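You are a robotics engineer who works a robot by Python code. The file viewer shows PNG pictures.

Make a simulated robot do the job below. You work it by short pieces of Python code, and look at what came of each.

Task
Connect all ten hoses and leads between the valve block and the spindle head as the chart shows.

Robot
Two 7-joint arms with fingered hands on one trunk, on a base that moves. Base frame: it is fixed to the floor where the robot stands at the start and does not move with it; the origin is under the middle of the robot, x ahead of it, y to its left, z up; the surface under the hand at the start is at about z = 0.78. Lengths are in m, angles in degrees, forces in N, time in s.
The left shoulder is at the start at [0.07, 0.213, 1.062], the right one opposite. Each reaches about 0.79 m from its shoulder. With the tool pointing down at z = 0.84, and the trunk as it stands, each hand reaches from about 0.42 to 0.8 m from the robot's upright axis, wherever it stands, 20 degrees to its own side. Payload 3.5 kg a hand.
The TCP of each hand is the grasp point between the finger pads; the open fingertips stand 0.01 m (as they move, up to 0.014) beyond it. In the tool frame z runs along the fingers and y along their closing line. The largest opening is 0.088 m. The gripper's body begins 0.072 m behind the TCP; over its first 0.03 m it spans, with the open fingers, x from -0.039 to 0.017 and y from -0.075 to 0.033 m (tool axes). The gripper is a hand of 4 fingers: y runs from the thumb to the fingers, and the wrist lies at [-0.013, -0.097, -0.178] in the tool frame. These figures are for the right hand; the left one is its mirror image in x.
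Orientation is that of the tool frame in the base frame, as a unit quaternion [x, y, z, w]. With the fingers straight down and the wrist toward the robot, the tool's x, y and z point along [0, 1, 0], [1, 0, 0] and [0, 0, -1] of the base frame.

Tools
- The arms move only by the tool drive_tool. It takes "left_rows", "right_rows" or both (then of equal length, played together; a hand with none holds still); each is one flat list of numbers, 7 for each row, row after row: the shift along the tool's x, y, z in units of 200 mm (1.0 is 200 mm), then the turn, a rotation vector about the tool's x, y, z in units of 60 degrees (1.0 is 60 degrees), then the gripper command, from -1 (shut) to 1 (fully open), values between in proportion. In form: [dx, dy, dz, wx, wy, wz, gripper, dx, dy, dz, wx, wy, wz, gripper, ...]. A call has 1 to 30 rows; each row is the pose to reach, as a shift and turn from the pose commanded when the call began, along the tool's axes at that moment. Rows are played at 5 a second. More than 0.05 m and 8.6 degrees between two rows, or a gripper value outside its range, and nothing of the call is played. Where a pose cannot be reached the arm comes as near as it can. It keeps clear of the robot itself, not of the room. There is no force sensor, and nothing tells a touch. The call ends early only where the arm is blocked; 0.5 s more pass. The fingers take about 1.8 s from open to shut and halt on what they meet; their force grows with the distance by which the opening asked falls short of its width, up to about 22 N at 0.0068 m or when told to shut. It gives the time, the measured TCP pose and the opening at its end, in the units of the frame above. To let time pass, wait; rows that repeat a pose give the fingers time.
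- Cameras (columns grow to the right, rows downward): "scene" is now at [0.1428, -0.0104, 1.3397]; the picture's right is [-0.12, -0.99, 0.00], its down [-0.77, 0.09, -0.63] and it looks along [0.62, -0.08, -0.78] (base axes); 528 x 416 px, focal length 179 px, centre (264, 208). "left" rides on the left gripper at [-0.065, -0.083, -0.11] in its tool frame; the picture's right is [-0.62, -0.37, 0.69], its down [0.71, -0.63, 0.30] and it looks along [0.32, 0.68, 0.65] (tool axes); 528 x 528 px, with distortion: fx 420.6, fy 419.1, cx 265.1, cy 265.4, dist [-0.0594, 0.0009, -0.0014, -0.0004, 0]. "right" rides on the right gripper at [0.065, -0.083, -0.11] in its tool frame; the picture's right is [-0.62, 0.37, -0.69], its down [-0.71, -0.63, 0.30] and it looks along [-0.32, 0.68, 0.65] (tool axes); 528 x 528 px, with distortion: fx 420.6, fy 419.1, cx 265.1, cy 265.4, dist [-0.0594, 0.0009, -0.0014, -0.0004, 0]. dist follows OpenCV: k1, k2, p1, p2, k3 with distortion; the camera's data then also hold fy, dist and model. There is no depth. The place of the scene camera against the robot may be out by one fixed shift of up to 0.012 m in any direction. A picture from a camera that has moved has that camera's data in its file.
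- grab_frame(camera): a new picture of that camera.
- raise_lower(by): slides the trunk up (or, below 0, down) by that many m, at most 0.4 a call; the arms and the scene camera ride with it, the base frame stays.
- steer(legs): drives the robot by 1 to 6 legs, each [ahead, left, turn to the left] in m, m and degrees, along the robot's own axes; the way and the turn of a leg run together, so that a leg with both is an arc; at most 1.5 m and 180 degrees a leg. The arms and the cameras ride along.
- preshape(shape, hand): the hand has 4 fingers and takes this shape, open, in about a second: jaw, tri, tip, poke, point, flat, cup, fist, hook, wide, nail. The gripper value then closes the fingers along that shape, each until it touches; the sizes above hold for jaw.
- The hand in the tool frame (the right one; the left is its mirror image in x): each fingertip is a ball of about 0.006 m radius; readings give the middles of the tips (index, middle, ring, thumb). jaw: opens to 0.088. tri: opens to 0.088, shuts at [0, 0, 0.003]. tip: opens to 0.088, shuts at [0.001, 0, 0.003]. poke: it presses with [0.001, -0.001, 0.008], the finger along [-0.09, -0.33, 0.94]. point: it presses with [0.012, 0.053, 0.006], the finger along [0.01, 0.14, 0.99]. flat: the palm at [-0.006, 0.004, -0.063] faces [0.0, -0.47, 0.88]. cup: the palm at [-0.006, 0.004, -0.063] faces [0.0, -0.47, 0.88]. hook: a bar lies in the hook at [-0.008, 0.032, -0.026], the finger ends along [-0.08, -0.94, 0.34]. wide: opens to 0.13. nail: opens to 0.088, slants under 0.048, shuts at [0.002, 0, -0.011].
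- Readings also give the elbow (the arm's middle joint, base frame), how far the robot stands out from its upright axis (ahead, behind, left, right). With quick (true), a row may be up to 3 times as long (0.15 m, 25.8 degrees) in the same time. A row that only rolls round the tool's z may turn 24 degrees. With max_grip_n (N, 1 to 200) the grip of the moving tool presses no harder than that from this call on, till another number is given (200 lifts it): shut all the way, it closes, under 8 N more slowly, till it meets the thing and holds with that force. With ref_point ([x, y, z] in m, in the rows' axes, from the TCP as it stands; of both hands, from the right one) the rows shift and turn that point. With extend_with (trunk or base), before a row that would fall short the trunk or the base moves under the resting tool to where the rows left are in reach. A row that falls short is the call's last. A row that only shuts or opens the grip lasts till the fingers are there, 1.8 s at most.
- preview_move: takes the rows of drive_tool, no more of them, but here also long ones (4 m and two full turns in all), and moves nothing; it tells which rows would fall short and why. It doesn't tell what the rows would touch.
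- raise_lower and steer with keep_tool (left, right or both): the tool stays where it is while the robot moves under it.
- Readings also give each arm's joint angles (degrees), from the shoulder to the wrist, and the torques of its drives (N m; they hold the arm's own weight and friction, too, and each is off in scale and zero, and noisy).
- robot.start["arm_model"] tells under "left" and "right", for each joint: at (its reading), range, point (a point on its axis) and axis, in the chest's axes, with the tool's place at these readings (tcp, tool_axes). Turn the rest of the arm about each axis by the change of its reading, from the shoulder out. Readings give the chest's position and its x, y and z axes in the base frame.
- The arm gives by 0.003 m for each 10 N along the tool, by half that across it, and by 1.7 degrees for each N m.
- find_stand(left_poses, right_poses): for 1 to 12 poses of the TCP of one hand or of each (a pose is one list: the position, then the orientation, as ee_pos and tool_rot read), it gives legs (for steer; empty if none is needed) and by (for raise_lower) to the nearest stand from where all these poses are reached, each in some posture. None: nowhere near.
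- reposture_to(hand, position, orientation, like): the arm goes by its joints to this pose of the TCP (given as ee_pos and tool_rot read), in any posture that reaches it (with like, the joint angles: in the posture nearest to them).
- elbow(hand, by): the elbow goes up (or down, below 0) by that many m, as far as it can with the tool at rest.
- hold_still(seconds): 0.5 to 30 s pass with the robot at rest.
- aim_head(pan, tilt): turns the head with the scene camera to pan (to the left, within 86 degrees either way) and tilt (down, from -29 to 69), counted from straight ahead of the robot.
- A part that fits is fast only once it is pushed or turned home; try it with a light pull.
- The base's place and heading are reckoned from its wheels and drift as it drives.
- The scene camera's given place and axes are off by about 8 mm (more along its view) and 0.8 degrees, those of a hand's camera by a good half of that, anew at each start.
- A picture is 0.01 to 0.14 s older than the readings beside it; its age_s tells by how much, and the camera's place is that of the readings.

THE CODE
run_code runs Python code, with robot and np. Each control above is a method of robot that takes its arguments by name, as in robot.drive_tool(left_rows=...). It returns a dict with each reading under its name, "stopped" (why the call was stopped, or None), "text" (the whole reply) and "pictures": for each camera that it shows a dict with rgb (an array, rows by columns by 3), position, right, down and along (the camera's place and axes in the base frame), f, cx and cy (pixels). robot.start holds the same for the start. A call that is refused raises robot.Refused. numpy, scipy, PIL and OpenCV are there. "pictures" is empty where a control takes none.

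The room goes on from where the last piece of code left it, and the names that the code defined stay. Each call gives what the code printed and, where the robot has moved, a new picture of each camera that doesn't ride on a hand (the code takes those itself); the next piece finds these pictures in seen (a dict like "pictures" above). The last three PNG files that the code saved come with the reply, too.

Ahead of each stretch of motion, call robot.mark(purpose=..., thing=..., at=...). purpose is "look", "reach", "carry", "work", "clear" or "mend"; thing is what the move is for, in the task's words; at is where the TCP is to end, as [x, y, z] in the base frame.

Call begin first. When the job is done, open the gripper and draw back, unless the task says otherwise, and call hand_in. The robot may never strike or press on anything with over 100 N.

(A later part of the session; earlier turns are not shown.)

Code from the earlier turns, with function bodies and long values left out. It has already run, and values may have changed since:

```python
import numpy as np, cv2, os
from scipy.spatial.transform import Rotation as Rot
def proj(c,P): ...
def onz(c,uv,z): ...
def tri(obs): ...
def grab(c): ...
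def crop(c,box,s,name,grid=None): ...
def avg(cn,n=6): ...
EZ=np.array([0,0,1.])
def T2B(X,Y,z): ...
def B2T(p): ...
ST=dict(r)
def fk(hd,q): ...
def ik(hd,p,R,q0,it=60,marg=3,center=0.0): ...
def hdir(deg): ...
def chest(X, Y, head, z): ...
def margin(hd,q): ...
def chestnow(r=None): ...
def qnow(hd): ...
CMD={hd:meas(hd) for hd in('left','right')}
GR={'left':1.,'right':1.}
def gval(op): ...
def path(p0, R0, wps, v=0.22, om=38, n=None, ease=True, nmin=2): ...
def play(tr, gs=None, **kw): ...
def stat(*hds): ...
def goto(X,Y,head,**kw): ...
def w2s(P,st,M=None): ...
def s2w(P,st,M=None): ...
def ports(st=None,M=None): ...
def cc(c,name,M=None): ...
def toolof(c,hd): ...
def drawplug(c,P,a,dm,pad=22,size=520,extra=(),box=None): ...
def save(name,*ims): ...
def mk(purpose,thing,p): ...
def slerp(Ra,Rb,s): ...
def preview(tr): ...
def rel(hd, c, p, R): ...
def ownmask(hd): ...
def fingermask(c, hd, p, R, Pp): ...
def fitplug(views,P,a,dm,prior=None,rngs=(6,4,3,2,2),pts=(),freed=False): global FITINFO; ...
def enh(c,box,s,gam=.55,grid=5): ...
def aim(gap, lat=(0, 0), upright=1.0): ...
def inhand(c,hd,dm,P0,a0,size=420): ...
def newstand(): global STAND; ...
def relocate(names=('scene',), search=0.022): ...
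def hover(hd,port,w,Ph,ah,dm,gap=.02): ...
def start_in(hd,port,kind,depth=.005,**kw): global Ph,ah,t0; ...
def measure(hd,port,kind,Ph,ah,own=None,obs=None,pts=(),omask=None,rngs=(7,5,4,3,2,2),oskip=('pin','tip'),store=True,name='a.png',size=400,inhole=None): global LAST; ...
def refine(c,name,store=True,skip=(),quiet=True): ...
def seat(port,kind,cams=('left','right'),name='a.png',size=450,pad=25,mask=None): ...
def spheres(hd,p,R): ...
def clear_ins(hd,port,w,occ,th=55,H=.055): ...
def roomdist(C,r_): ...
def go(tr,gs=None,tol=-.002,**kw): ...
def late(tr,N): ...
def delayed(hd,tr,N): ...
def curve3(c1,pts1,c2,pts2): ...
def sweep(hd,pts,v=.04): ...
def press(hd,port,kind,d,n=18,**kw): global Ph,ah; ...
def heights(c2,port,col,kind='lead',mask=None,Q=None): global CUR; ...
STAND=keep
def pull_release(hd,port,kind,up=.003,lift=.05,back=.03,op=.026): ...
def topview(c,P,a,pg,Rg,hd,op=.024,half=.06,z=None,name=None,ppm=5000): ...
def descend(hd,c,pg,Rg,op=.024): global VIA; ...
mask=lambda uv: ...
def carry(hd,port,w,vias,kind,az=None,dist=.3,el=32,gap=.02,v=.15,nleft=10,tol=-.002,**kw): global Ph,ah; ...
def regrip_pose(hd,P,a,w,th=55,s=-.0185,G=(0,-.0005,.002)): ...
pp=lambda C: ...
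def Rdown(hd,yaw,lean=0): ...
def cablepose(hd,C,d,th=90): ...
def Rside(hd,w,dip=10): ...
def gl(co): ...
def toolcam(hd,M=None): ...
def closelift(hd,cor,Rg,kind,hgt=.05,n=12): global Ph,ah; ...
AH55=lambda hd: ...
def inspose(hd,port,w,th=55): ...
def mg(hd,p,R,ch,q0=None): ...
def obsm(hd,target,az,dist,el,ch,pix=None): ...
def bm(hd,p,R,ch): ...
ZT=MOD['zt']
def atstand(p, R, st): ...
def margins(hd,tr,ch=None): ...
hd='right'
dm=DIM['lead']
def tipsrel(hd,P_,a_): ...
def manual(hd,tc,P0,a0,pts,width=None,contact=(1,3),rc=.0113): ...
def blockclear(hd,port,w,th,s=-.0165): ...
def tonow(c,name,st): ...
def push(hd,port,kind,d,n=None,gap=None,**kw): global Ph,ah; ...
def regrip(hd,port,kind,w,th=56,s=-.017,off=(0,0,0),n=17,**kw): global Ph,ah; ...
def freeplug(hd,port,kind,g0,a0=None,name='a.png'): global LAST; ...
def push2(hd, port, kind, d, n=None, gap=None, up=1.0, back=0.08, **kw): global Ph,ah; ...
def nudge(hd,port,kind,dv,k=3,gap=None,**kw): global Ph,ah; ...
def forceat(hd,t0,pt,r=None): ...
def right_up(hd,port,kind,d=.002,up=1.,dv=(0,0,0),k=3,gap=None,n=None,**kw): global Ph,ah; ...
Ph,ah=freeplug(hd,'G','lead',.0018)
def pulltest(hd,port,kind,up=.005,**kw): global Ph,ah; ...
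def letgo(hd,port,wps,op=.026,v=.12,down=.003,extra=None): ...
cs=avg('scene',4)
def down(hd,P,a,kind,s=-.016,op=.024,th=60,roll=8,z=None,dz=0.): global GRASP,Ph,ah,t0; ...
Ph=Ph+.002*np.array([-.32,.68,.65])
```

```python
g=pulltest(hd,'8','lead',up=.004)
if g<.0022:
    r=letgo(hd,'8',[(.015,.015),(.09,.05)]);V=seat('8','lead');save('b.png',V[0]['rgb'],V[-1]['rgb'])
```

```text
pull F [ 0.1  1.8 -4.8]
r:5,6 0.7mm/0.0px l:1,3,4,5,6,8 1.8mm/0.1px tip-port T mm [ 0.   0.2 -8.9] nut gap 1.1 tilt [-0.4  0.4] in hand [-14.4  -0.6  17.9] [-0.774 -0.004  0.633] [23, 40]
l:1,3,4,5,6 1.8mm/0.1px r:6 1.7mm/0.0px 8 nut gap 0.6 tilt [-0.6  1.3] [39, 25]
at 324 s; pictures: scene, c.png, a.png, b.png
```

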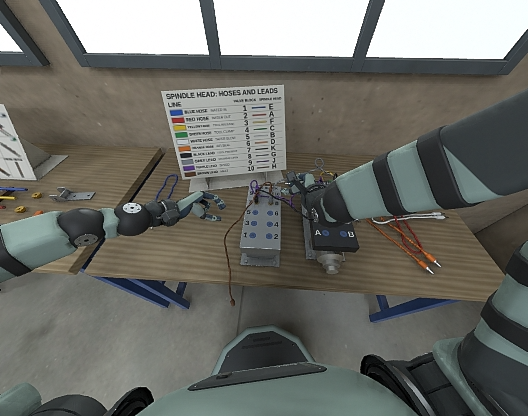

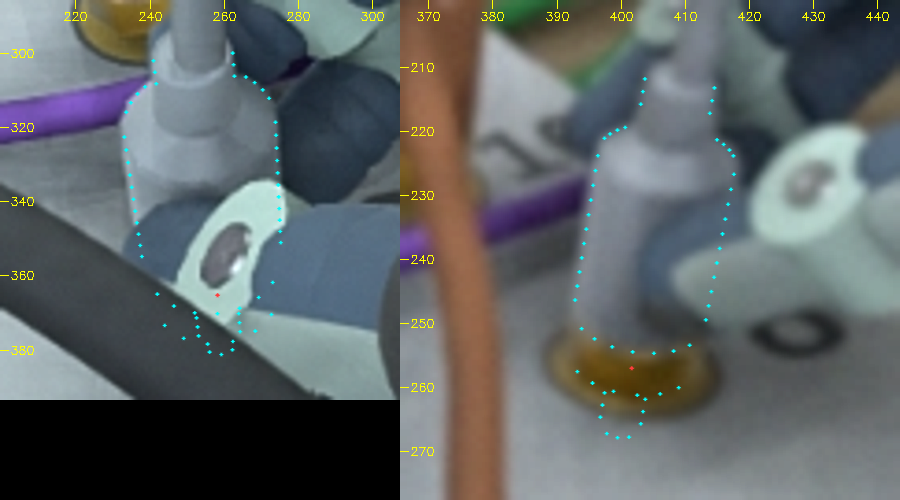

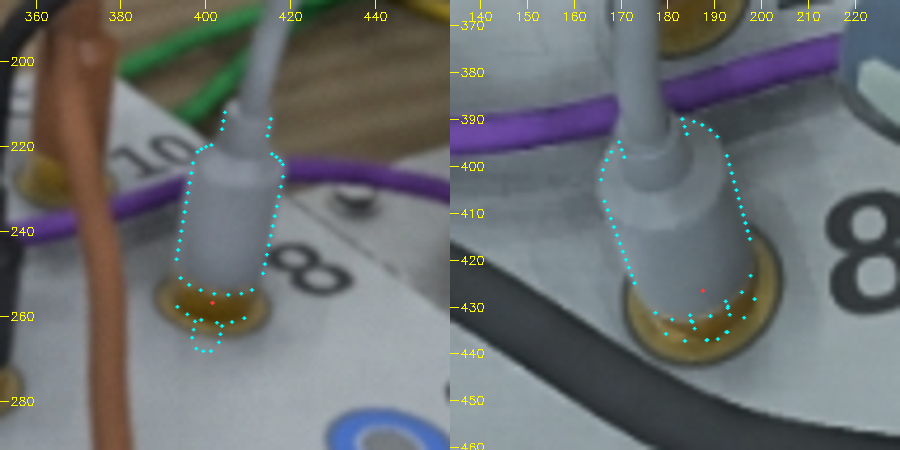

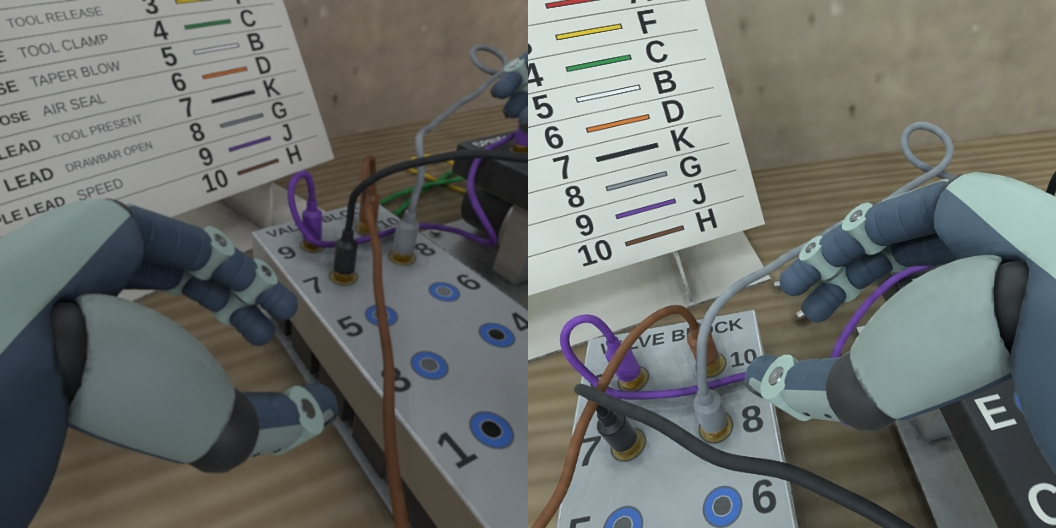

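```python
CUR='brown';cs_old=cs;cs=avg('scene',6)
c5=tonow(cs_old,'scene',STAND-1);c6=cc(cs,'scene')
save('a.png',enh(cs_old,(240,235,280,300),10,.7,5),enh(cs,(213,250,253,315),10,.7,5));print(B2T(c5['position']),B2T(c6['position']));stat()
```

```text
[0.1566 0.3378 1.3368] [0.2095 0.2774 1.3366]
left T [0.5109 0.4253 0.9325] err mm [1.5 1.8 0.5] deg 0.19 open 0.0249 q [120.0, 62.0, 52.7, 124.8, 11.9, 2.3, -26.5] elb [0.2  0.75 1.13]
right T [0.5866 0.2372 0.9707] err mm [ 1.  -0.1 -1.6] deg 0.26 open 0.0264 q [158.8, 1.0, 19.4, 135.1, 20.3, 33.9, 76.6] elb [0.3  0.09 1.33]
at 324 s; pictures: a.png
```

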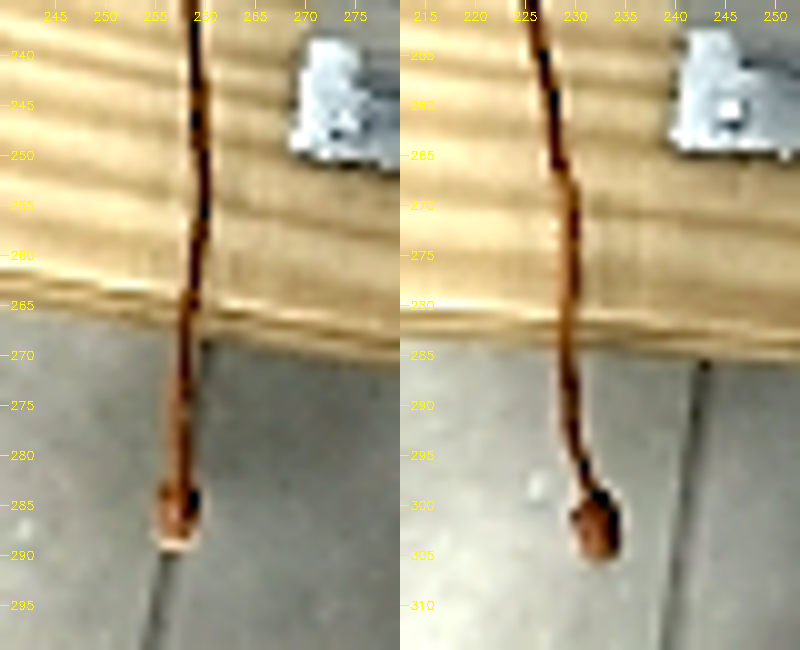

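```python
for u5,u6 in [((257.2,286),(232.3,302.3)),((257.4,282.5),(231.5,298.8)),((257.1,289),(233,305.2)),((258.2,265),(229.1,282))]:
    X_,e_=tri([(c5,u5),(c6,u6)]);print(B2T(X_),np.round(np.array(e_)*1e3,1))
print(B2T(onz(c6,(229.1,282),ZT+.003)),B2T(onz(c6,(245,282.5),ZT)))
```

```text
[0.3332 0.3938 0.6584] [0.1 0.1]
[0.3382 0.3934 0.6849] [0.3 0.3]
[0.3287 0.3939 0.6347] [0.4 0.4]
[0.3659 0.3932 0.7753] [0.2 0.2]
[0.3633 0.3912 0.7842] [0.3659 0.3442 0.7812]
at 324 s; pictures: none, as the robot has not moved
```

```python
Pb=T2B(.33,.394,.645)
def hangpose(w,th=55): return regrip_pose('right',Pb,-EZ,w,th=th,s=-.018,G=(0,-.0005,.0042))[:2]
for w in (20,40,60,80):
    p_,R_=hangpose(w);C,r_=spheres('right',p_,R_);T_=np.array([B2T(x) for x in C])
    d_=(np.hypot(np.maximum(.365-T_[:,0],0),np.maximum(np.abs(T_[:,2]-.76)-.025,0))-r_).min()
    print(w,'edge clear',round(d_*1e3),'maxX',(T_[:,0]+r_).max().round(3),'wrist',T_[-2].round(2))
    try: print(robot.find_stand(right_poses=[list(p_)+list(Rot.from_matrix(R_).as_quat())])['text'][:300])
    except Exception as e: print(e)
    for st in [(.06,.26,10),(-.05,.33,16),(-.12,.4,16),(-.2,.45,10),(-.1,.3,30),(-.12,.5,-5)]:
        print('   ',st,[bm('right',p_,R_,chest(*st,z)) for z in (1.06,.96)],'wrist-axis',round(np.linalg.norm(T_[-2][:2]-st[:2]),2))
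```

```text
20 edge clear 56 maxX 0.346 wrist [0.15 0.43 0.76]
legs: [[-0.15, 0.15, 0.0]]
by: 0.0
    (0.06, 0.26, 10) [-99, -99] wrist-axis 0.19
    (-0.05, 0.33, 16) [-99, -99] wrist-axis 0.22
    (-0.12, 0.4, 16) [-99, -99] wrist-axis 0.27
    (-0.2, 0.45, 10) [16, 7] wrist-axis 0.35
    (-0.1, 0.3, 30) [-99, -99] wrist-axis 0.28
    (-0.12, 0.5, -5) [14, 6] wrist-axis 0.28
40 edge clear 44 maxX 0.351 wrist [0.15 0.37 0.76]
legs: [[-0.075, 0.0, 0.0]]
by: 0.0
    (0.06, 0.26, 10) [-99, -99] wrist-axis 0.14
    (-0.05, 0.33, 16) [-99, -99] wrist-axis 0.2
    (-0.12, 0.4, 16) [13, 6] wrist-axis 0.27
    (-0.2, 0.45, 10) [34, 23] wrist-axis 0.36
    (-0.1, 0.3, 30) [-99, -99] wrist-axis 0.26
    (-0.12, 0.5, -5) [29, 17] wrist-axis 0.3
60 edge clear 31 maxX 0.36 wrist [0.17 0.31 0.76]
legs: []
by: 0.0
    (0.06, 0.26, 10) [15, -99] wrist-axis 0.12
    (-0.05, 0.33, 16) [15, 9] wrist-axis 0.22
    (-0.12, 0.4, 16) [24, 10] wrist-axis 0.3
    (-0.2, 0.45, 10) [37, 24] wrist-axis 0.4
    (-0.1, 0.3, 30) [15, 9] wrist-axis 0.27
    (-0.12, 0.5, -5) [36, 19] wrist-axis 0.35
80 edge clear 23 maxX 0.371 wrist [0.21 0.26 0.76]
legs: []
by: 0.0
    (0.06, 0.26, 10) [23, 12] wrist-axis 0.15
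    (-0.05, 0.33, 16) [27, 8] wrist-axis 0.27
    (-0.12, 0.4, 16) [32, 13] wrist-axis 0.36
    (-0.2, 0.45, 10) [46, 31] wrist-axis 0.45
    (-0.1, 0.3, 30) [23, 8] wrist-axis 0.31
    (-0.12, 0.5, -5) [43, 26] wrist-axis 0.41
at 324 s; pictures: scene
```

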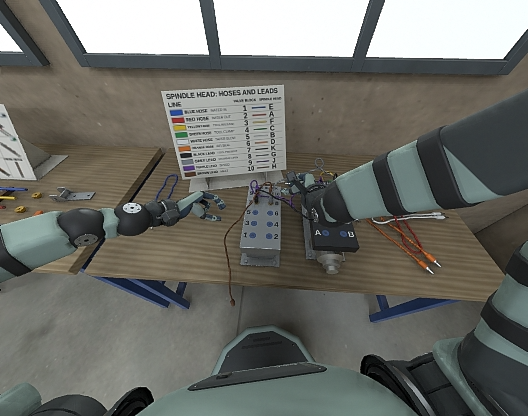

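```python
def edgeclear(hd,tr,ch=None,q=None):
    q=qnow(hd) if q is None else q;c,Rc=ch or chestnow();o=[]
    for p,R in tr:
        q,e=ik(hd,Rc.T@(p-c),Rc.T@R,q,center=.3,marg=1);P_=fk(hd,q)[2]@Rc.T+c;C,r_=spheres(hd,p,R)
        C=np.vstack([C,[P_[3]+(P_[4]-P_[3])*s for s in(0,.33,.66,1)],[P_[5]]]);r_=np.r_[r_,[.06,.05,.05,.05,.048]];T_=np.array([B2T(x) for x in C])
        o.append(round(1e3*(np.hypot(np.maximum(.365-T_[:,0],0),np.maximum(np.abs(T_[:,2]-.755)-.027,0))-r_).min()))
    return o,B2T(P_[3]).round(2),np.degrees(q).round()
WB=68;p_,R_=hangpose(WB);pre=p_-hdir(WB)*.05+[0,0,.02];p0,R0_=CMD['right']
tr=path(p0,R0_,[(T2B(.46,.27,.99),slerp(R0_,R_,.3)),(T2B(.325,.31,.89),slerp(R0_,R_,.8)),(pre+[0,0,.07],R_),(pre,R_)],v=.2)
print(margins('right',tr),edgeclear('right',tr));print(preview({'right':tr}))
for st in [(.0,.29,13),(-.03,.3,14)]:
    ch_=chest(*st,1.06);print(st,bm('right',p_,R_,ch_),[(w,bm('right',*inspose('right','H',w),ch_),obsm('left',ports()['H']+[0,0,.015],w+80,.31,30,ch_)) for w in (50,65)])
```

```text
[8, 3, -99, -99, -99, -99, -99, -99, -99, -99, -99, -99, -99, -99, -99] ([180, 188, 193, 194, 190, 172, 145, 115, 88, 57, 31, 19, 19, 22, 24], array([0.41, 0.17, 0.93]), array([ 69., -10.,  31., 123.,  -0., 114.,  31.]))
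right hand would fall short: row 3, 4, 5, 6, 7, 8, 9, 10, 11, 12, 13, 14, 15 (row 3: joint 4 at its end (1 is at the shoulder); short by 0.026 m and 1.0 degrees; another posture of the arm reaches the last pose; with extend_with the robot looks for a place from which the rows are in reach)
right fingertips at the last pose, as now bent (base frame): [[0.419, 0.228, 0.688], [0.414, 0.222, 0.677], [0.364, 0.2, 0.694], [0.386, 0.249, 0.683]]
False
(0.0, 0.29, 13) 18 [(50, 25, 35), (65, 32, 30)]
(-0.03, 0.3, 14) 19 [(50, 32, 29), (65, 40, 26)]
at 324 s; pictures: scene
```

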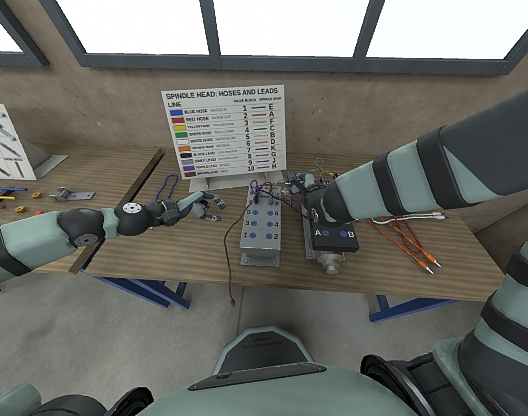

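```python
WB=62;p_,R_=hangpose(WB);pre=p_-hdir(WB)*.045+[0,0,.02];p0,R0_=CMD['right']
def simm(hd,tr,ch,q):
    c,Rc=ch;o=[]
    for p,R in tr:
        q,e=ik(hd,Rc.T@(p-c),Rc.T@R,q,center=.3,marg=1);o.append(round(margin(hd,q)) if e<1e-3 else -99)
    return o
def ride(p,R,st):
    c0,Rc0_=chestnow();c1_,Rc1_=chest(st[0],st[1],st[2],c0[2]);M_=Rc1_@Rc0_.T;return c1_+M_@(p-c0),M_@R
for st in [(-.17,.42,12),(-.2,.42,10),(-.22,.4,10)]:
    ch_=chest(*st,1.06);p1,R1_=ride(p0+[0,0,.03],R0_,st);print(st,B2T(p1))
    tr=path(p1,R1_,[(T2B(.305,.355,.84),R_),(pre,R_)],v=.2);print(simm('right',tr,ch_,qnow('right')),edgeclear('right',tr,ch_))
```

```text
(-0.17, 0.42, 12) [0.3523 0.4169 1.0035]
[9, 5, -99, -99, -99, 3, 8, 14, 21, 27, 29] ([198, 175, 144, 114, 84, 56, 36, 26, 26, 28, 32], array([0.1 , 0.03, 0.91]), array([ 41.,  55.,  73., 115., -53.,  43., -62.]))
(-0.2, 0.42, 10) [0.3219 0.3986 1.0035]
[10, 7, 6, 5, 7, 10, 15, 21, 27, 33, 35] ([200, 176, 144, 112, 81, 53, 35, 26, 26, 28, 32], array([0.11, 0.04, 0.94]), array([ 61.,  50.,  55., 109., -48.,  46., -45.]))
(-0.22, 0.4, 10) [0.3019 0.3786 1.0035]
[10, 9, 9, 11, 13, 18, 24, 31, 36, 39] ([202, 174, 136, 99, 64, 39, 27, 26, 28, 32], array([0.12, 0.06, 0.97]), array([ 71.,  42.,  44., 105., -45.,  51., -33.]))
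at 324 s; pictures: none, as the robot has not moved
```

```python
mk('reach','brown lead',p_);Pbw=s2w(Pb,STAND)
r=go({'right':path(p0,R0_,[(p0+[0,0,.04],R0_)],v=.15)},{'right':[gval(.03)]})
r=goto(-.22,.40,10);newstand();relocate(('scene',))
cs2=avg('scene',5);c7=cc(cs2,'scene');c6=tonow(cs,'scene',STAND-1);u_=proj(c7,w2s(Pbw,STAND)+[0,0,.015]);print(u_)
save('a.png',enh(cs2,(int(u_[0])-30,int(u_[1])-50,int(u_[0])+30,int(u_[1])+25),10,.7,5));stat()
```

```text
rows 4 near: {}
stand [-0.216  0.397 10.1    1.061] offset [-3.6  1.5  0.1  0.1  0.1  6.3] [[]] res 0.0
[275.5003 234.5879]
left T [0.2344 0.5666 0.932 ] err mm [0. 0. 0.] deg 0.0 open 0.0249 q [119.9, 62.0, 52.7, 124.7, 11.9, 2.3, -26.5] elb [-0.08  0.89  1.12]
right T [0.3102 0.3786 1.0116] err mm [0. 0. 0.] deg 0.0 open 0.0292 q [166.0, 3.5, 20.1, 133.9, 19.7, 25.4, 74.0] elb [-0.01  0.21  1.34]
at 327 s; pictures: scene, a.png
```

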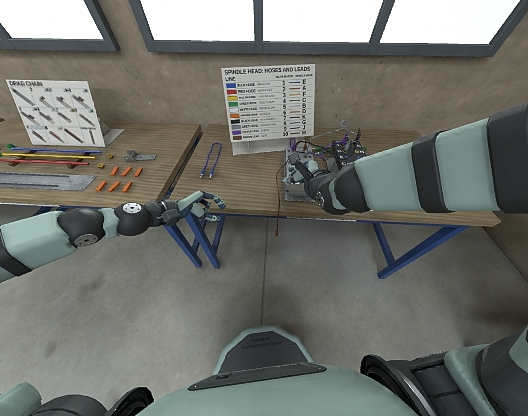

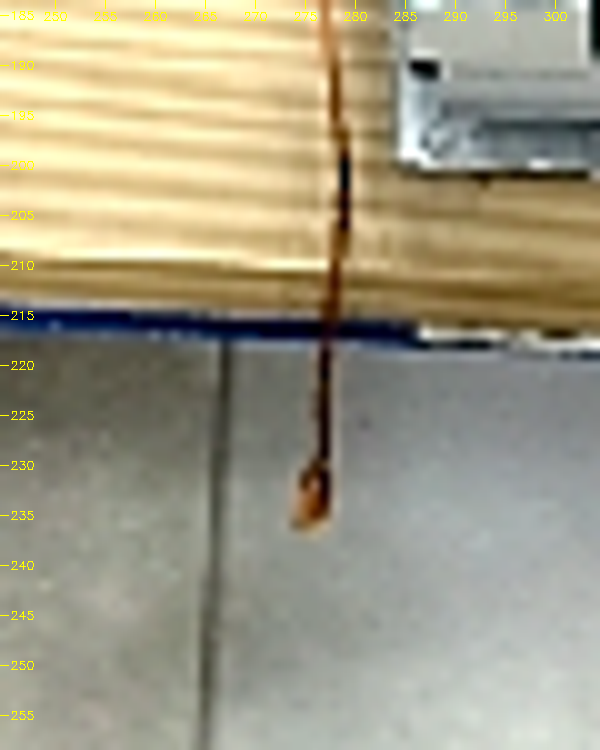

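```python
Xc,e_=tri([(c6,(232.3,302.3)),(c7,(275.6,233.3))]);Xr,_=tri([(c6,(231.5,298.8)),(c7,(276.3,229.8))]);Xf,_=tri([(c6,(233,305.2)),(c7,(274.8,236.2))]);print(B2T(Xc),e_,B2T(Xr),B2T(Xf))
ab=(Xf-Xr)/np.linalg.norm(Xf-Xr);ab=(ab-EZ)/np.linalg.norm(ab-EZ);Pb=Xc+ab*.014;print(B2T(ab))
p_,R_=regrip_pose('right',Pb,ab,WB,th=55,s=-.018,G=(0,-.0005,.0042))[:2];pre=p_-hdir(WB)*.04+[0,0,.012]
tr=path(*CMD['right'],[(T2B(.298,.355,.84),R_),(pre,R_)],v=.2);print(margins('right',tr),edgeclear('right',tr))
r=go({'right':tr},{'right':[gval(.03)]});RC=grab('right');save('a.png',crop(RC,(0,0,528,528),1.4,None,50));save('b.png',grab('left')['rgb'])
```

```text
[0.332  0.3931 0.6665] [np.float64(0.0009345750855052704), np.float64(0.000934575085505164)] [0.3376 0.3927 0.6875] [0.3275 0.394  0.6475]
[-0.1229  0.0166 -0.9923]
[11, 9, 8, 8, 10, 13, 17, 22, 28, 34, 36] ([209, 184, 150, 117, 85, 58, 39, 28, 24, 24, 24], array([0.14, 0.06, 0.99]), array([ 79.,  43.,  43., 108., -26.,  50., -15.]))
rows 11 near: {'r-table': (-102, 10)}
Traceback (most recent call last):
  File "code190", line 6, in <module>
    r=go({'right':tr},{'right':[gval(.03)]});RC=grab('right');save('a.png',crop(RC,(0,0,528,528),1.4,None,50));save('b.png',grab('left')['rgb'])
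  File "code55", line 32, in go
    if min(v for v,i in w.values())<tol: raise RuntimeError('too near')
                                         ^^^^^^^^^^^^^^^^^^^^^^^^^^^^^^
RuntimeError: too near
at 327 s; pictures: none, as the robot has not moved
```

```python
if preview({'right':tr}):
    r=play({'right':tr},{'right':[gval(.03)]});RC=grab('right');save('a.png',crop(RC,(0,0,528,528),1.4,None,50));save('b.png',grab('left')['rgb']);stat()
```

```text
left T [0.234  0.5664 0.9322] err mm [-0.4 -0.2  0.2] deg 0.0 open 0.0249 q [120.0, 62.1, 52.7, 124.9, 11.9, 2.4, -26.5] elb [-0.08  0.89  1.12]
right T [0.3137 0.3547 0.6836] err mm [ 0.8  0.3 -1.4] deg 0.21 open 0.0292 q [97.9, 13.4, 6.0, 108.2, -30.2, 59.3, 24.2] elb [0.19 0.19 1.08]
at 331 s; pictures: scene, a.png, b.png
```

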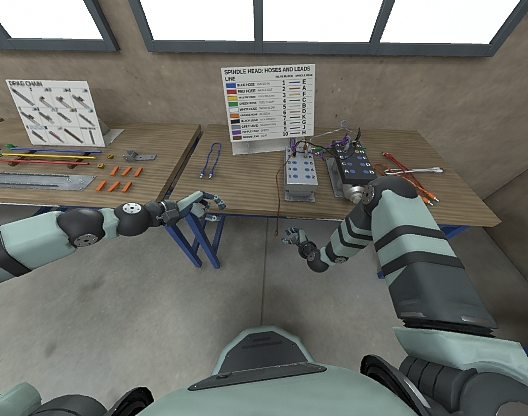

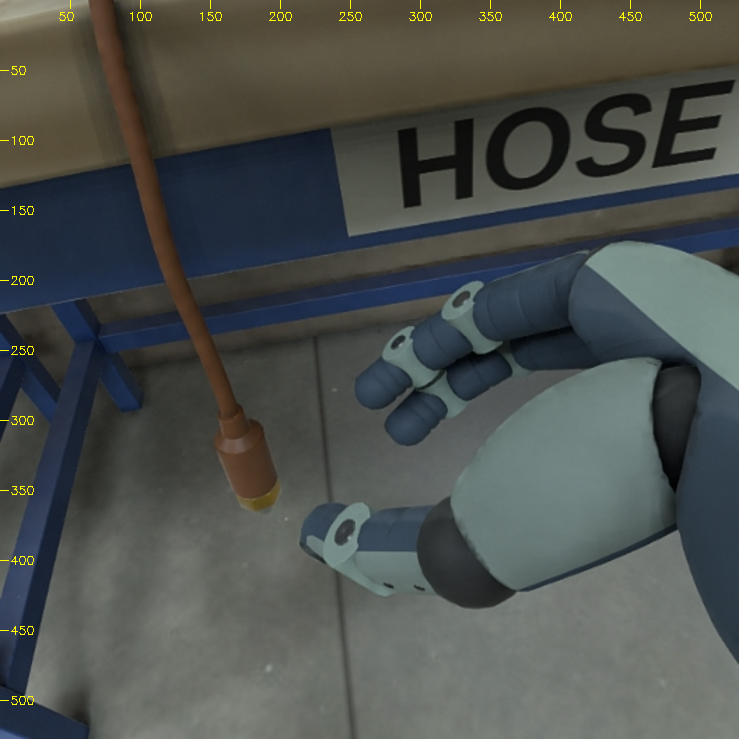

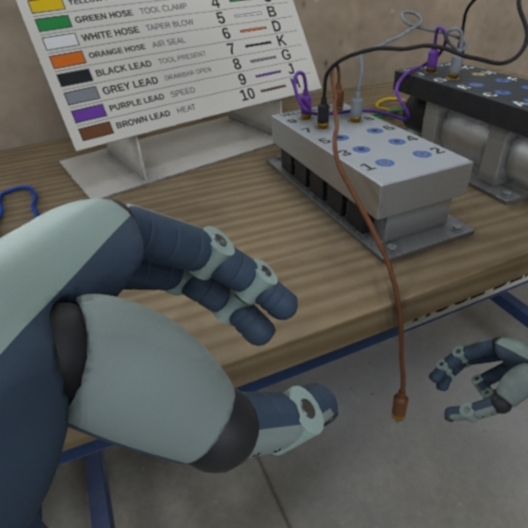

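```python
cl=avg('left',3);cr=cc(RC,'right');cl2=cc(cl,'left')
Xc,e_=tri([(cr,(177,333)),(cl2,(400.5,405))]);print(B2T(Xc),e_)
P,a=fitplug([(cr,None,['pin','tip']),(cl2,None,['pin','tip'])],Xc+ab*.015,ab,dm,None,rngs=(8,6,4,3,2));print(B2T(P),B2T(a),FITINFO)
pt,Rt=toolof(RC,'right')
save('a.png',drawplug(cr,P,a,dm,25,450),drawplug(cl2,P,a,dm,50,450,extra=[pt+Rt@np.array(t) for t in ST['right_fingertips']]))
```

```text
[0.3333 0.392  0.6631] [np.float64(0.0012327154829144622), np.float64(0.0012327154829141983)]
[0.3331 0.393  0.6466] [-0.1056  0.0251 -0.9941] [49, 46]
at 331 s; pictures: a.png
```

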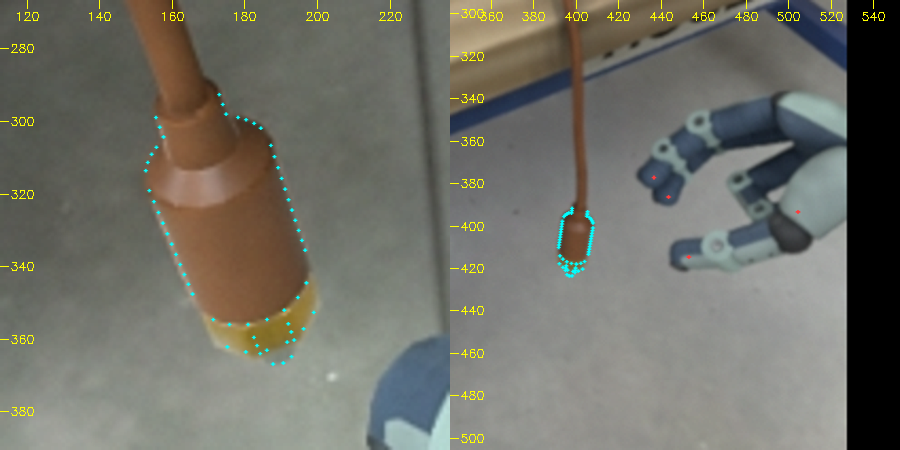

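```python
pg,Rg,Ph,ah=regrip_pose('right',P,a,WB,th=56,s=-.0168,G=(0,-.0005,.004));p1,R1_=rel(hd,RC,pg,Rg)
tr=path(*CMD[hd],[(p1-hdir(WB)*.015,R1_),(p1,R1_)],v=.06);print(edgeclear(hd,tr)[0])
r=play({hd:tr},{hd:[gval(.026)]})
own=grab(hd);cr=cc(own,hd);cl2=cc(grab('left'),'left');pt,Rt=toolof(own,hd)
P2,a2=fitplug([(cr,ownmask(hd),['pin','tip']),(cl2,fingermask(cl2,hd,pt,Rt,P-.018*a),['pin','tip'])],P,a,dm,lambda P_,a_:np.r_[(P_-P)/.003,(a_-a)/.05],rngs=(6,4,3,2));print(B2T(P2-P)*1e3,FITINFO)
Ph,ah=Rt.T@(P2-pt),Rt.T@a2;tipsrel(hd,Ph,ah)
save('a.png',drawplug(cr,P2,a2,dm,25,450),drawplug(cl2,P2,a2,dm,25,450,extra=[pt+Rt@np.array(t) for t in ST['right_fingertips']]))
```

```text
[24, 25, 26, 24, 22, 22]
[0.0075 0.0785 0.4764] [34, 39]
index s -23.5 e 3.0 y 19.5 r 19.7
middle s -11.9 e -4.7 y 19.5 r 20.1
thumb s -17.8 e -2.2 y -18.1 r 18.2
at 332 s; pictures: scene, a.png
```

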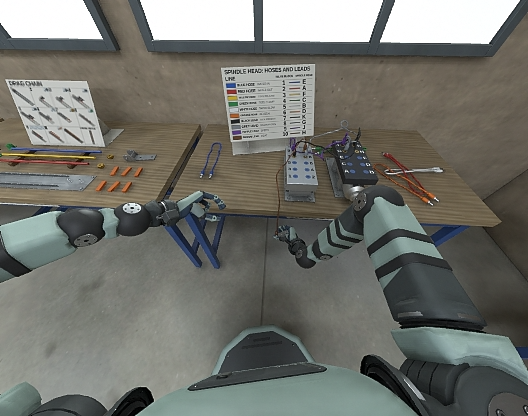

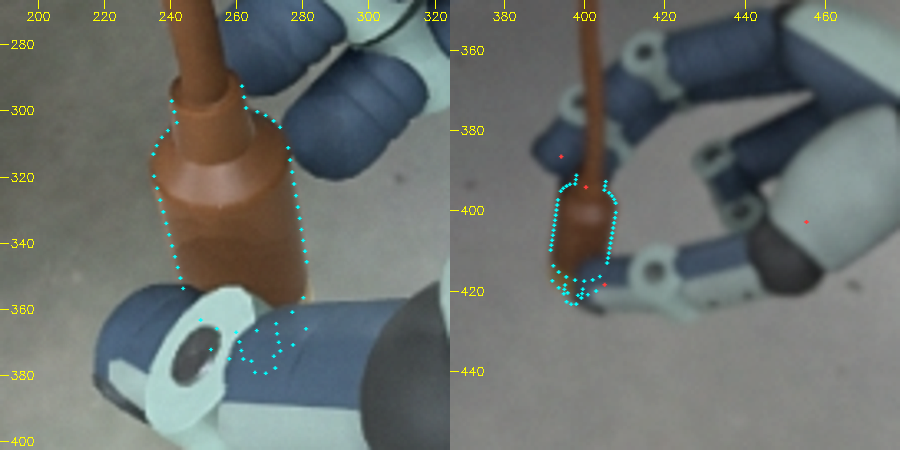

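```python
p1,R1_=CMD[hd];p1=p1-[0,0,.0007]+hdir(WB)*.0005
r=play({hd:[(p1,R1_)]*2},{hd:[GR[hd],-1]},max_grip_n=13);print(r['right_opening'])
mk('carry','brown lead to port H',ports()['H']+[0,0,.05])
tr=path(p1,R1_,[(T2B(.318,.385,.75),R1_),(T2B(.315,.385,.86),R1_),(T2B(.335,.385,1.01),R1_)],v=.2);print(margins(hd,tr),edgeclear(hd,tr)[0])
if preview({hd:tr}): r=play({hd:[(p1,R1_)]+tr})
print(r['right_opening']);Ph,ah,im2=inhand(grab(hd),hd,dm,Ph,ah,400);tipsrel(hd,Ph,ah);save('a.png',im2);save('b.png',grab('left')['rgb'],grab('right')['rgb'])
```

```text
0.01
[41, 37, 29, 23, 19, 16, 14, 14, 15, 17, 18] [15, 9, 13, 17, 37, 68, 102, 138, 175, 202, 212]
0.0093
axis at grip [ 1.1 -1.7  0. ] theta 47.1 [24]
index s -21.8 e 7.2 y 9.4 r 11.8
middle s -9.8 e -3.1 y 10.8 r 11.3
thumb s -15.4 e 0.5 y -8.6 r 8.6
at 337 s; pictures: scene, a.png, b.png
```

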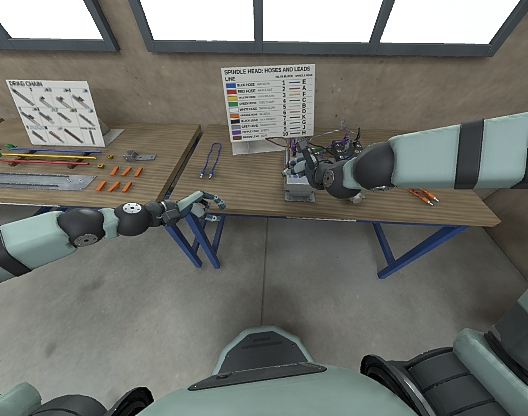

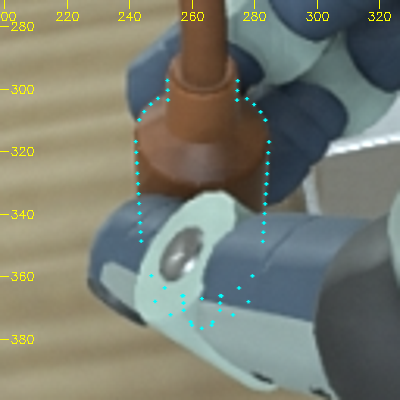

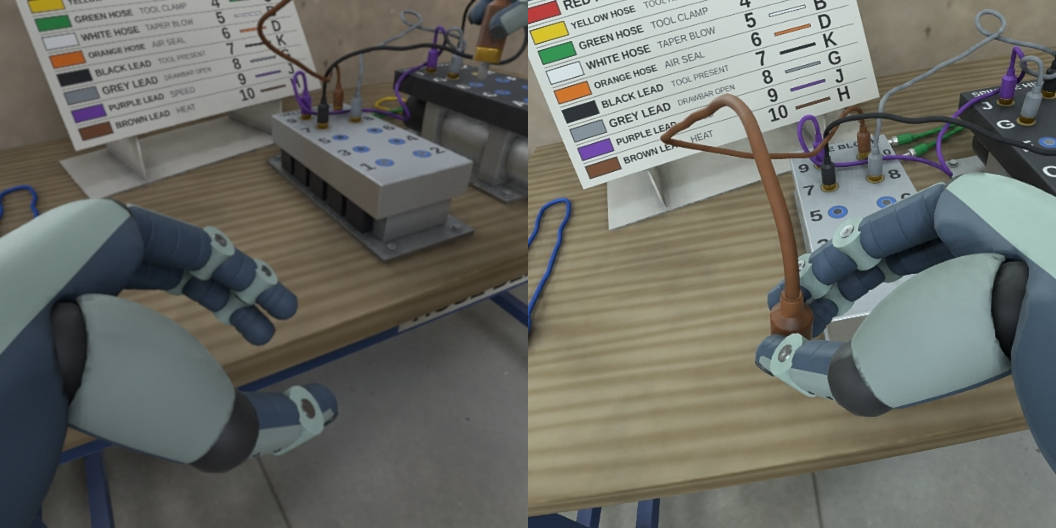

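```python
r=goto(.0,.29,13);newstand();relocate(('scene',));print(r['right_opening'])
WH=65;ph,Ri=hover(hd,'H',WH,Ph,ah,dm);print(round(clear_ins(hd,'H',WH,['G','K','J'])*1e3))
carry(hd,'H',WH,[(T2B(.555,.13,1.025),.5),(T2B(.585,.035,.985),.9)],'lead',az=146,dist=.35,el=32,v=.17,nleft=13);tipsrel(hd,Ph,ah)
```

```text
stand [-0.004  0.294 13.     1.062] offset [-4.4  0.7  0.1  0.1  0.1  6.7] [['2', 'A', 'B']] res 0.2
0.0093
12
rows 13 near: {'r-plugs': (14, 12)}
opening 0.0076
r:E,F 0.5mm/0.0px l:3,4,A,C,D,E,F,H 0.9mm/0.1px tip-port T mm [ 0.1  0.2 17.3] nut gap 27.3 tilt [-2.9  2.3] in hand [-13.4  -1.1  14.5] [-0.723 -0.034  0.69 ] [25, 34]
index s -22.5 e 7.1 y 7.5 r 10.3
middle s -12.6 e -4.2 y 9.8 r 10.6
thumb s -18.0 e 0.1 y -11.5 r 11.5
at 343 s; pictures: scene, a.png, b.png
```

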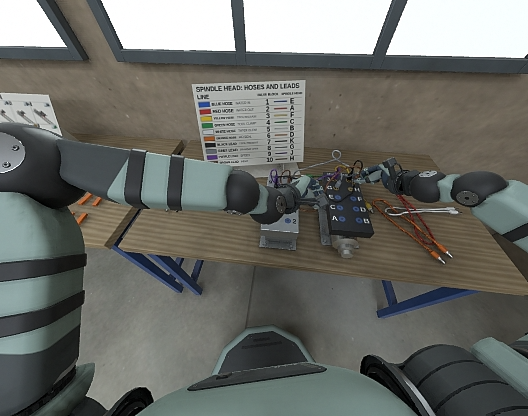

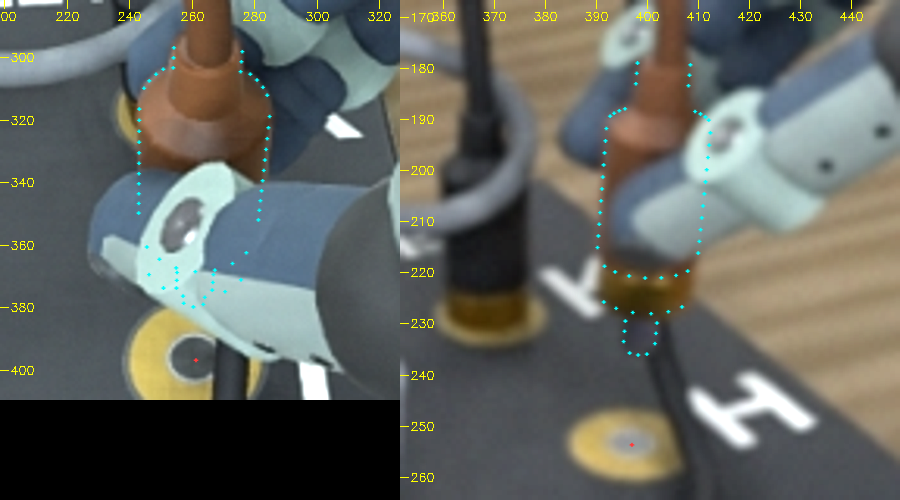

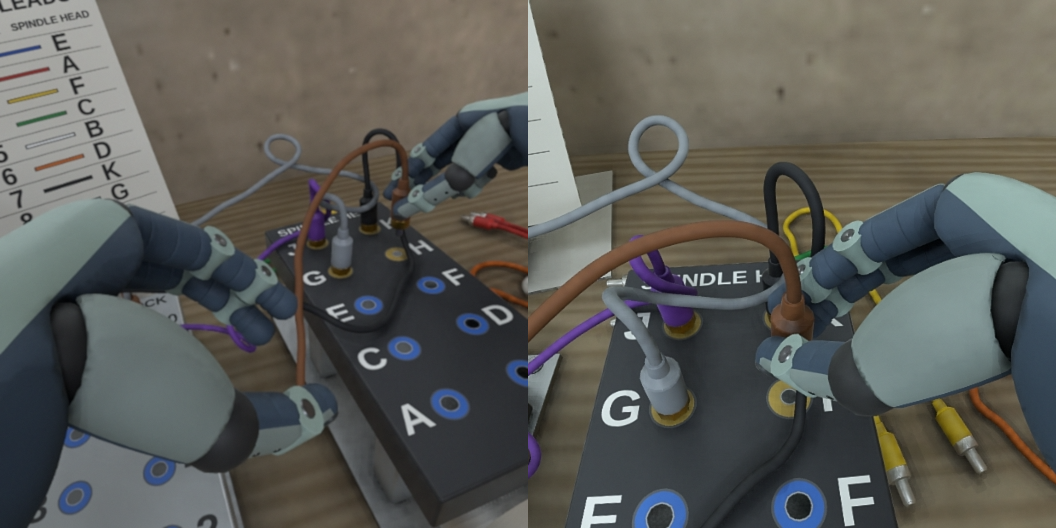

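```python
L=LAST;save('a.png',enh(L['own'],(150,340,330,528),3.2,.55,20),enh(L['obs'],(320,200,450,336),4.42,.55,10))
CB=curve3(L['cb'],[(403,233),(406,243),(409,255),(410,268),(407,285),(398,305),(380,324)],L['co'],[(270,360),(271,385),(271,400),(272,425),(262,448),(240,470),(215,492),(185,520)])
print((np.array([B2T(x-L['Q']) for x in CB])*1e3).round(1))
```

```text
[[   0.1   -3.9   18.2]
 [  -5.4   -3.7   12.2]
 [ -10.8   -3.6    4.3]
 [ -48.7   22.2   25.3]
 [ -15.6    0.1  -20.3]
 [ -20.    10.2  -34. ]
 [  27.2   -6.3 -104.4]]
at 343 s; pictures: a.png
```

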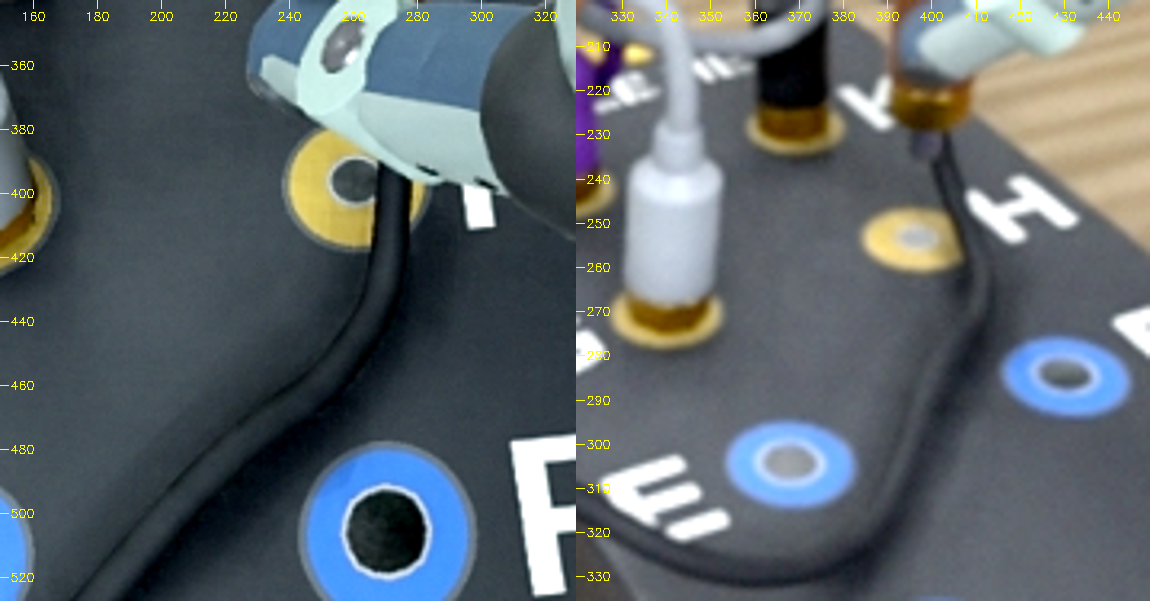

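```python
p0,R0_=CMD[hd];mk('mend','brown lead: black cord caught under the plug',p0+[0,0,.08])
r=go({hd:path(p0,R0_,[(p0+[0,0,.08],R0_)],v=.12)});own=grab(hd);obs=grab('left');save('a.png',crop(own,(0,0,528,528),1.3,None,50));save('b.png',enh(obs,(250,50,528,380),2.6,.7,25));print(r['right_opening'])
```

```text
rows 6 near: {'r-plugs': (18, 0)}
0.0075
at 345 s; pictures: scene, a.png, b.png
```

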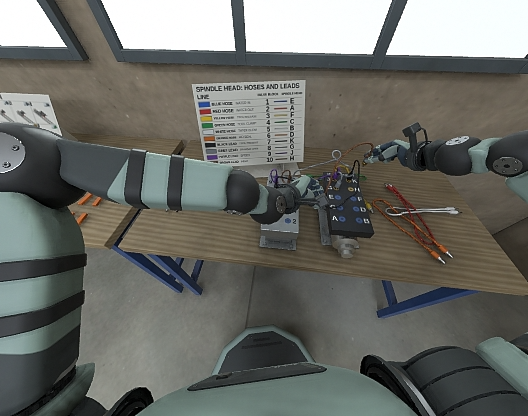

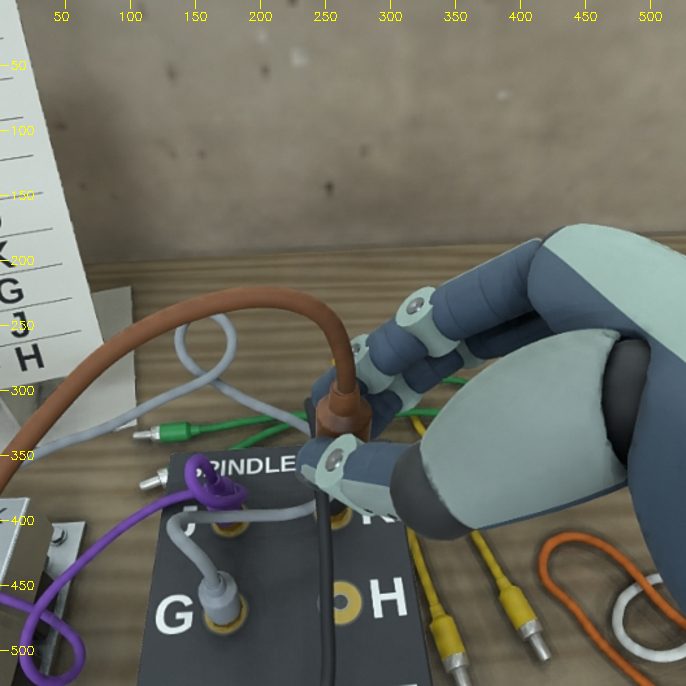

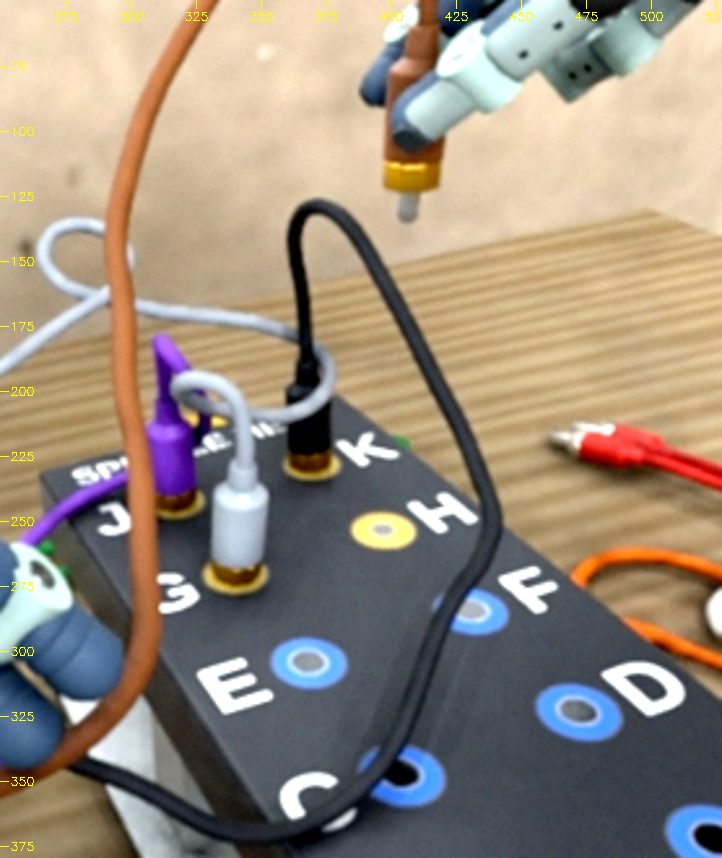

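```python
co=cc(own,hd);cb=refine(obs,'left',False)
CB=curve3(co,[(247,385),(249,420),(251,460),(252,500),(252,525)],cb,[(372,128),(388,143),(402,170),(417,200),(432,232),(438,255),(428,280),(415,305),(400,342)]);print(np.array([B2T(x) for x in CB]).round(3),B2T(CMD[hd][0]))
Ph,ah,_=inhand(own,hd,dm,Ph,ah);Ph,ah=LAST['R'].T@(LAST['P']-LAST['p']),LAST['R'].T@LAST['a']
ph,Ri=aim(.014)
tr=path(*CMD[hd],[(ph+T2B(-.003,-.035,.055),Ri),(ph+T2B(-.003,-.036,.012),Ri),(ph+T2B(0,-.02,.001),Ri),(ph,Ri)],v=.1)
mk('carry','brown lead to port H',ph);r=go({hd:tr});print(r['right_opening'])
Ph,ah=measure(hd,'H','lead',Ph,ah);tipsrel(hd,Ph,ah);save('b.png',LAST['obs']['rgb'],LAST['own']['rgb'])
```

```text
l:3,4,A,C,D,E,F,H 0.6mm/0.4px [[0.622 0.077 0.98 ]
 [0.61  0.077 0.972]
 [0.596 0.077 0.962]
 [0.583 0.078 0.954]
 [0.575 0.079 0.948]] [0.6179 0.0692 1.0227]
axis at grip [ 1.1 -2.4 -0.5] theta 45.2 [25]
rows 9 near: {'r-plugs': (14, 8)}
0.0075
r:E,F 1.2mm/0.0px l:3,4,A,C,D,E,F,H 0.7mm/0.4px tip-port T mm [ 1.9 -1.8 13.4] nut gap 23.4 tilt [ 1.8 -1.3] in hand [-14.5   0.5  14.8] [-0.728 -0.001  0.685] [16, 35]
index s -23.3 e 7.5 y 6.7 r 10.0
middle s -13.3 e -3.4 y 9.6 r 10.1
thumb s -19.4 e 0.5 y -12.5 r 12.6
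at 347 s; pictures: scene, a.png, b.png
```

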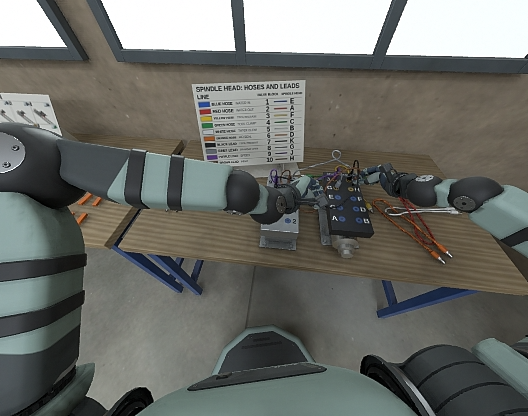

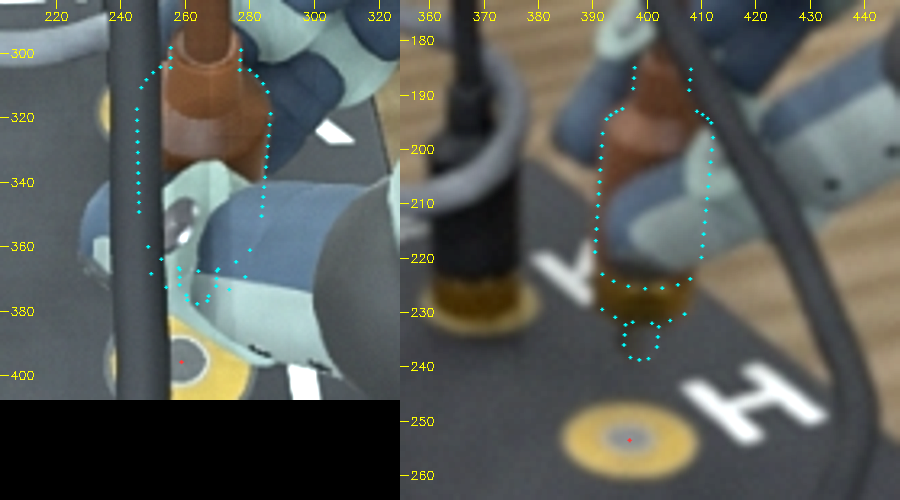

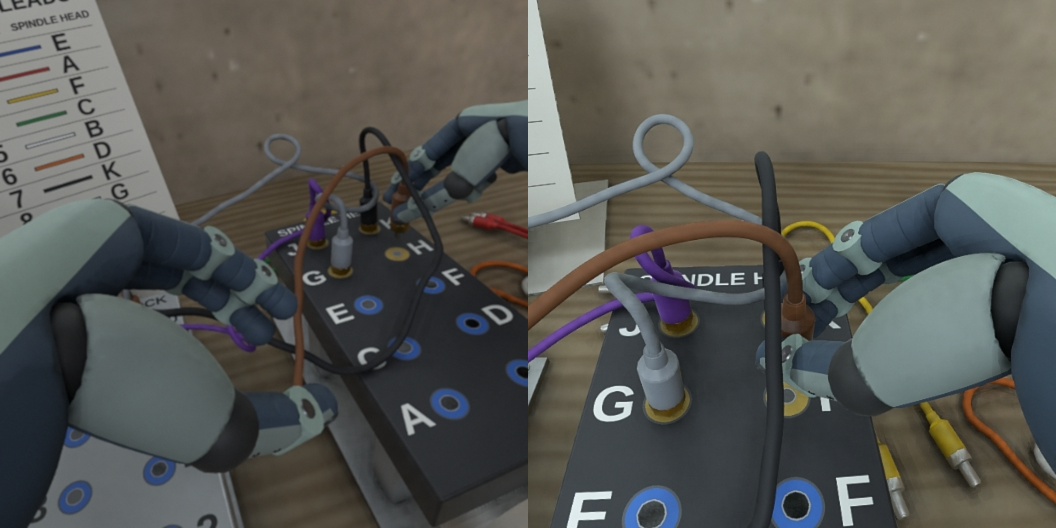

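```python
_ownmask=ownmask;XM=None
def ownmask(hd):
    m=_ownmask(hd);return m if XM is None else (lambda uv:m(uv)|XM(uv))
XM=lambda uv:uv[:,0]<256
Ph,ah=measure(hd,'H','lead',np.array([-.0134,-.0011,.0145]),np.array([-.723,-.034,.69]),own=LAST['own'],obs=LAST['obs'],store=False,rngs=(4,3,2,2))
start_in(hd,'H','lead',depth=.0065);tipsrel(hd,Ph,ah)
```

```text
r:E,F 1.2mm/0.0px l:3,4,A,C,D,E,F,H 0.7mm/0.4px tip-port T mm [ 2.  -1.5 13.2] nut gap 23.2 tilt [ 1.8 -0.8] in hand [-14.5   0.6  15. ] [-0.723 -0.005  0.691] [12, 36]
F [ 0.8 -0.7  5.1] 0.0067
r:E,F 0.3mm/0.0px l:3,4,A,C,D,E,F,H 0.7mm/0.1px tip-port T mm [ 1.  -0.9 -3.8] nut gap 6.2 tilt [ 1.9 -1.5] in hand [-14.7   1.7  14.9] [-0.733  0.032  0.68 ] [12, 21]
index s -23.9 e 7.9 y 5.0 r 9.4
middle s -13.3 e -3.4 y 8.8 r 9.5
thumb s -19.9 e 0.5 y -11.8 r 11.8
at 349 s; pictures: scene, a.png
```

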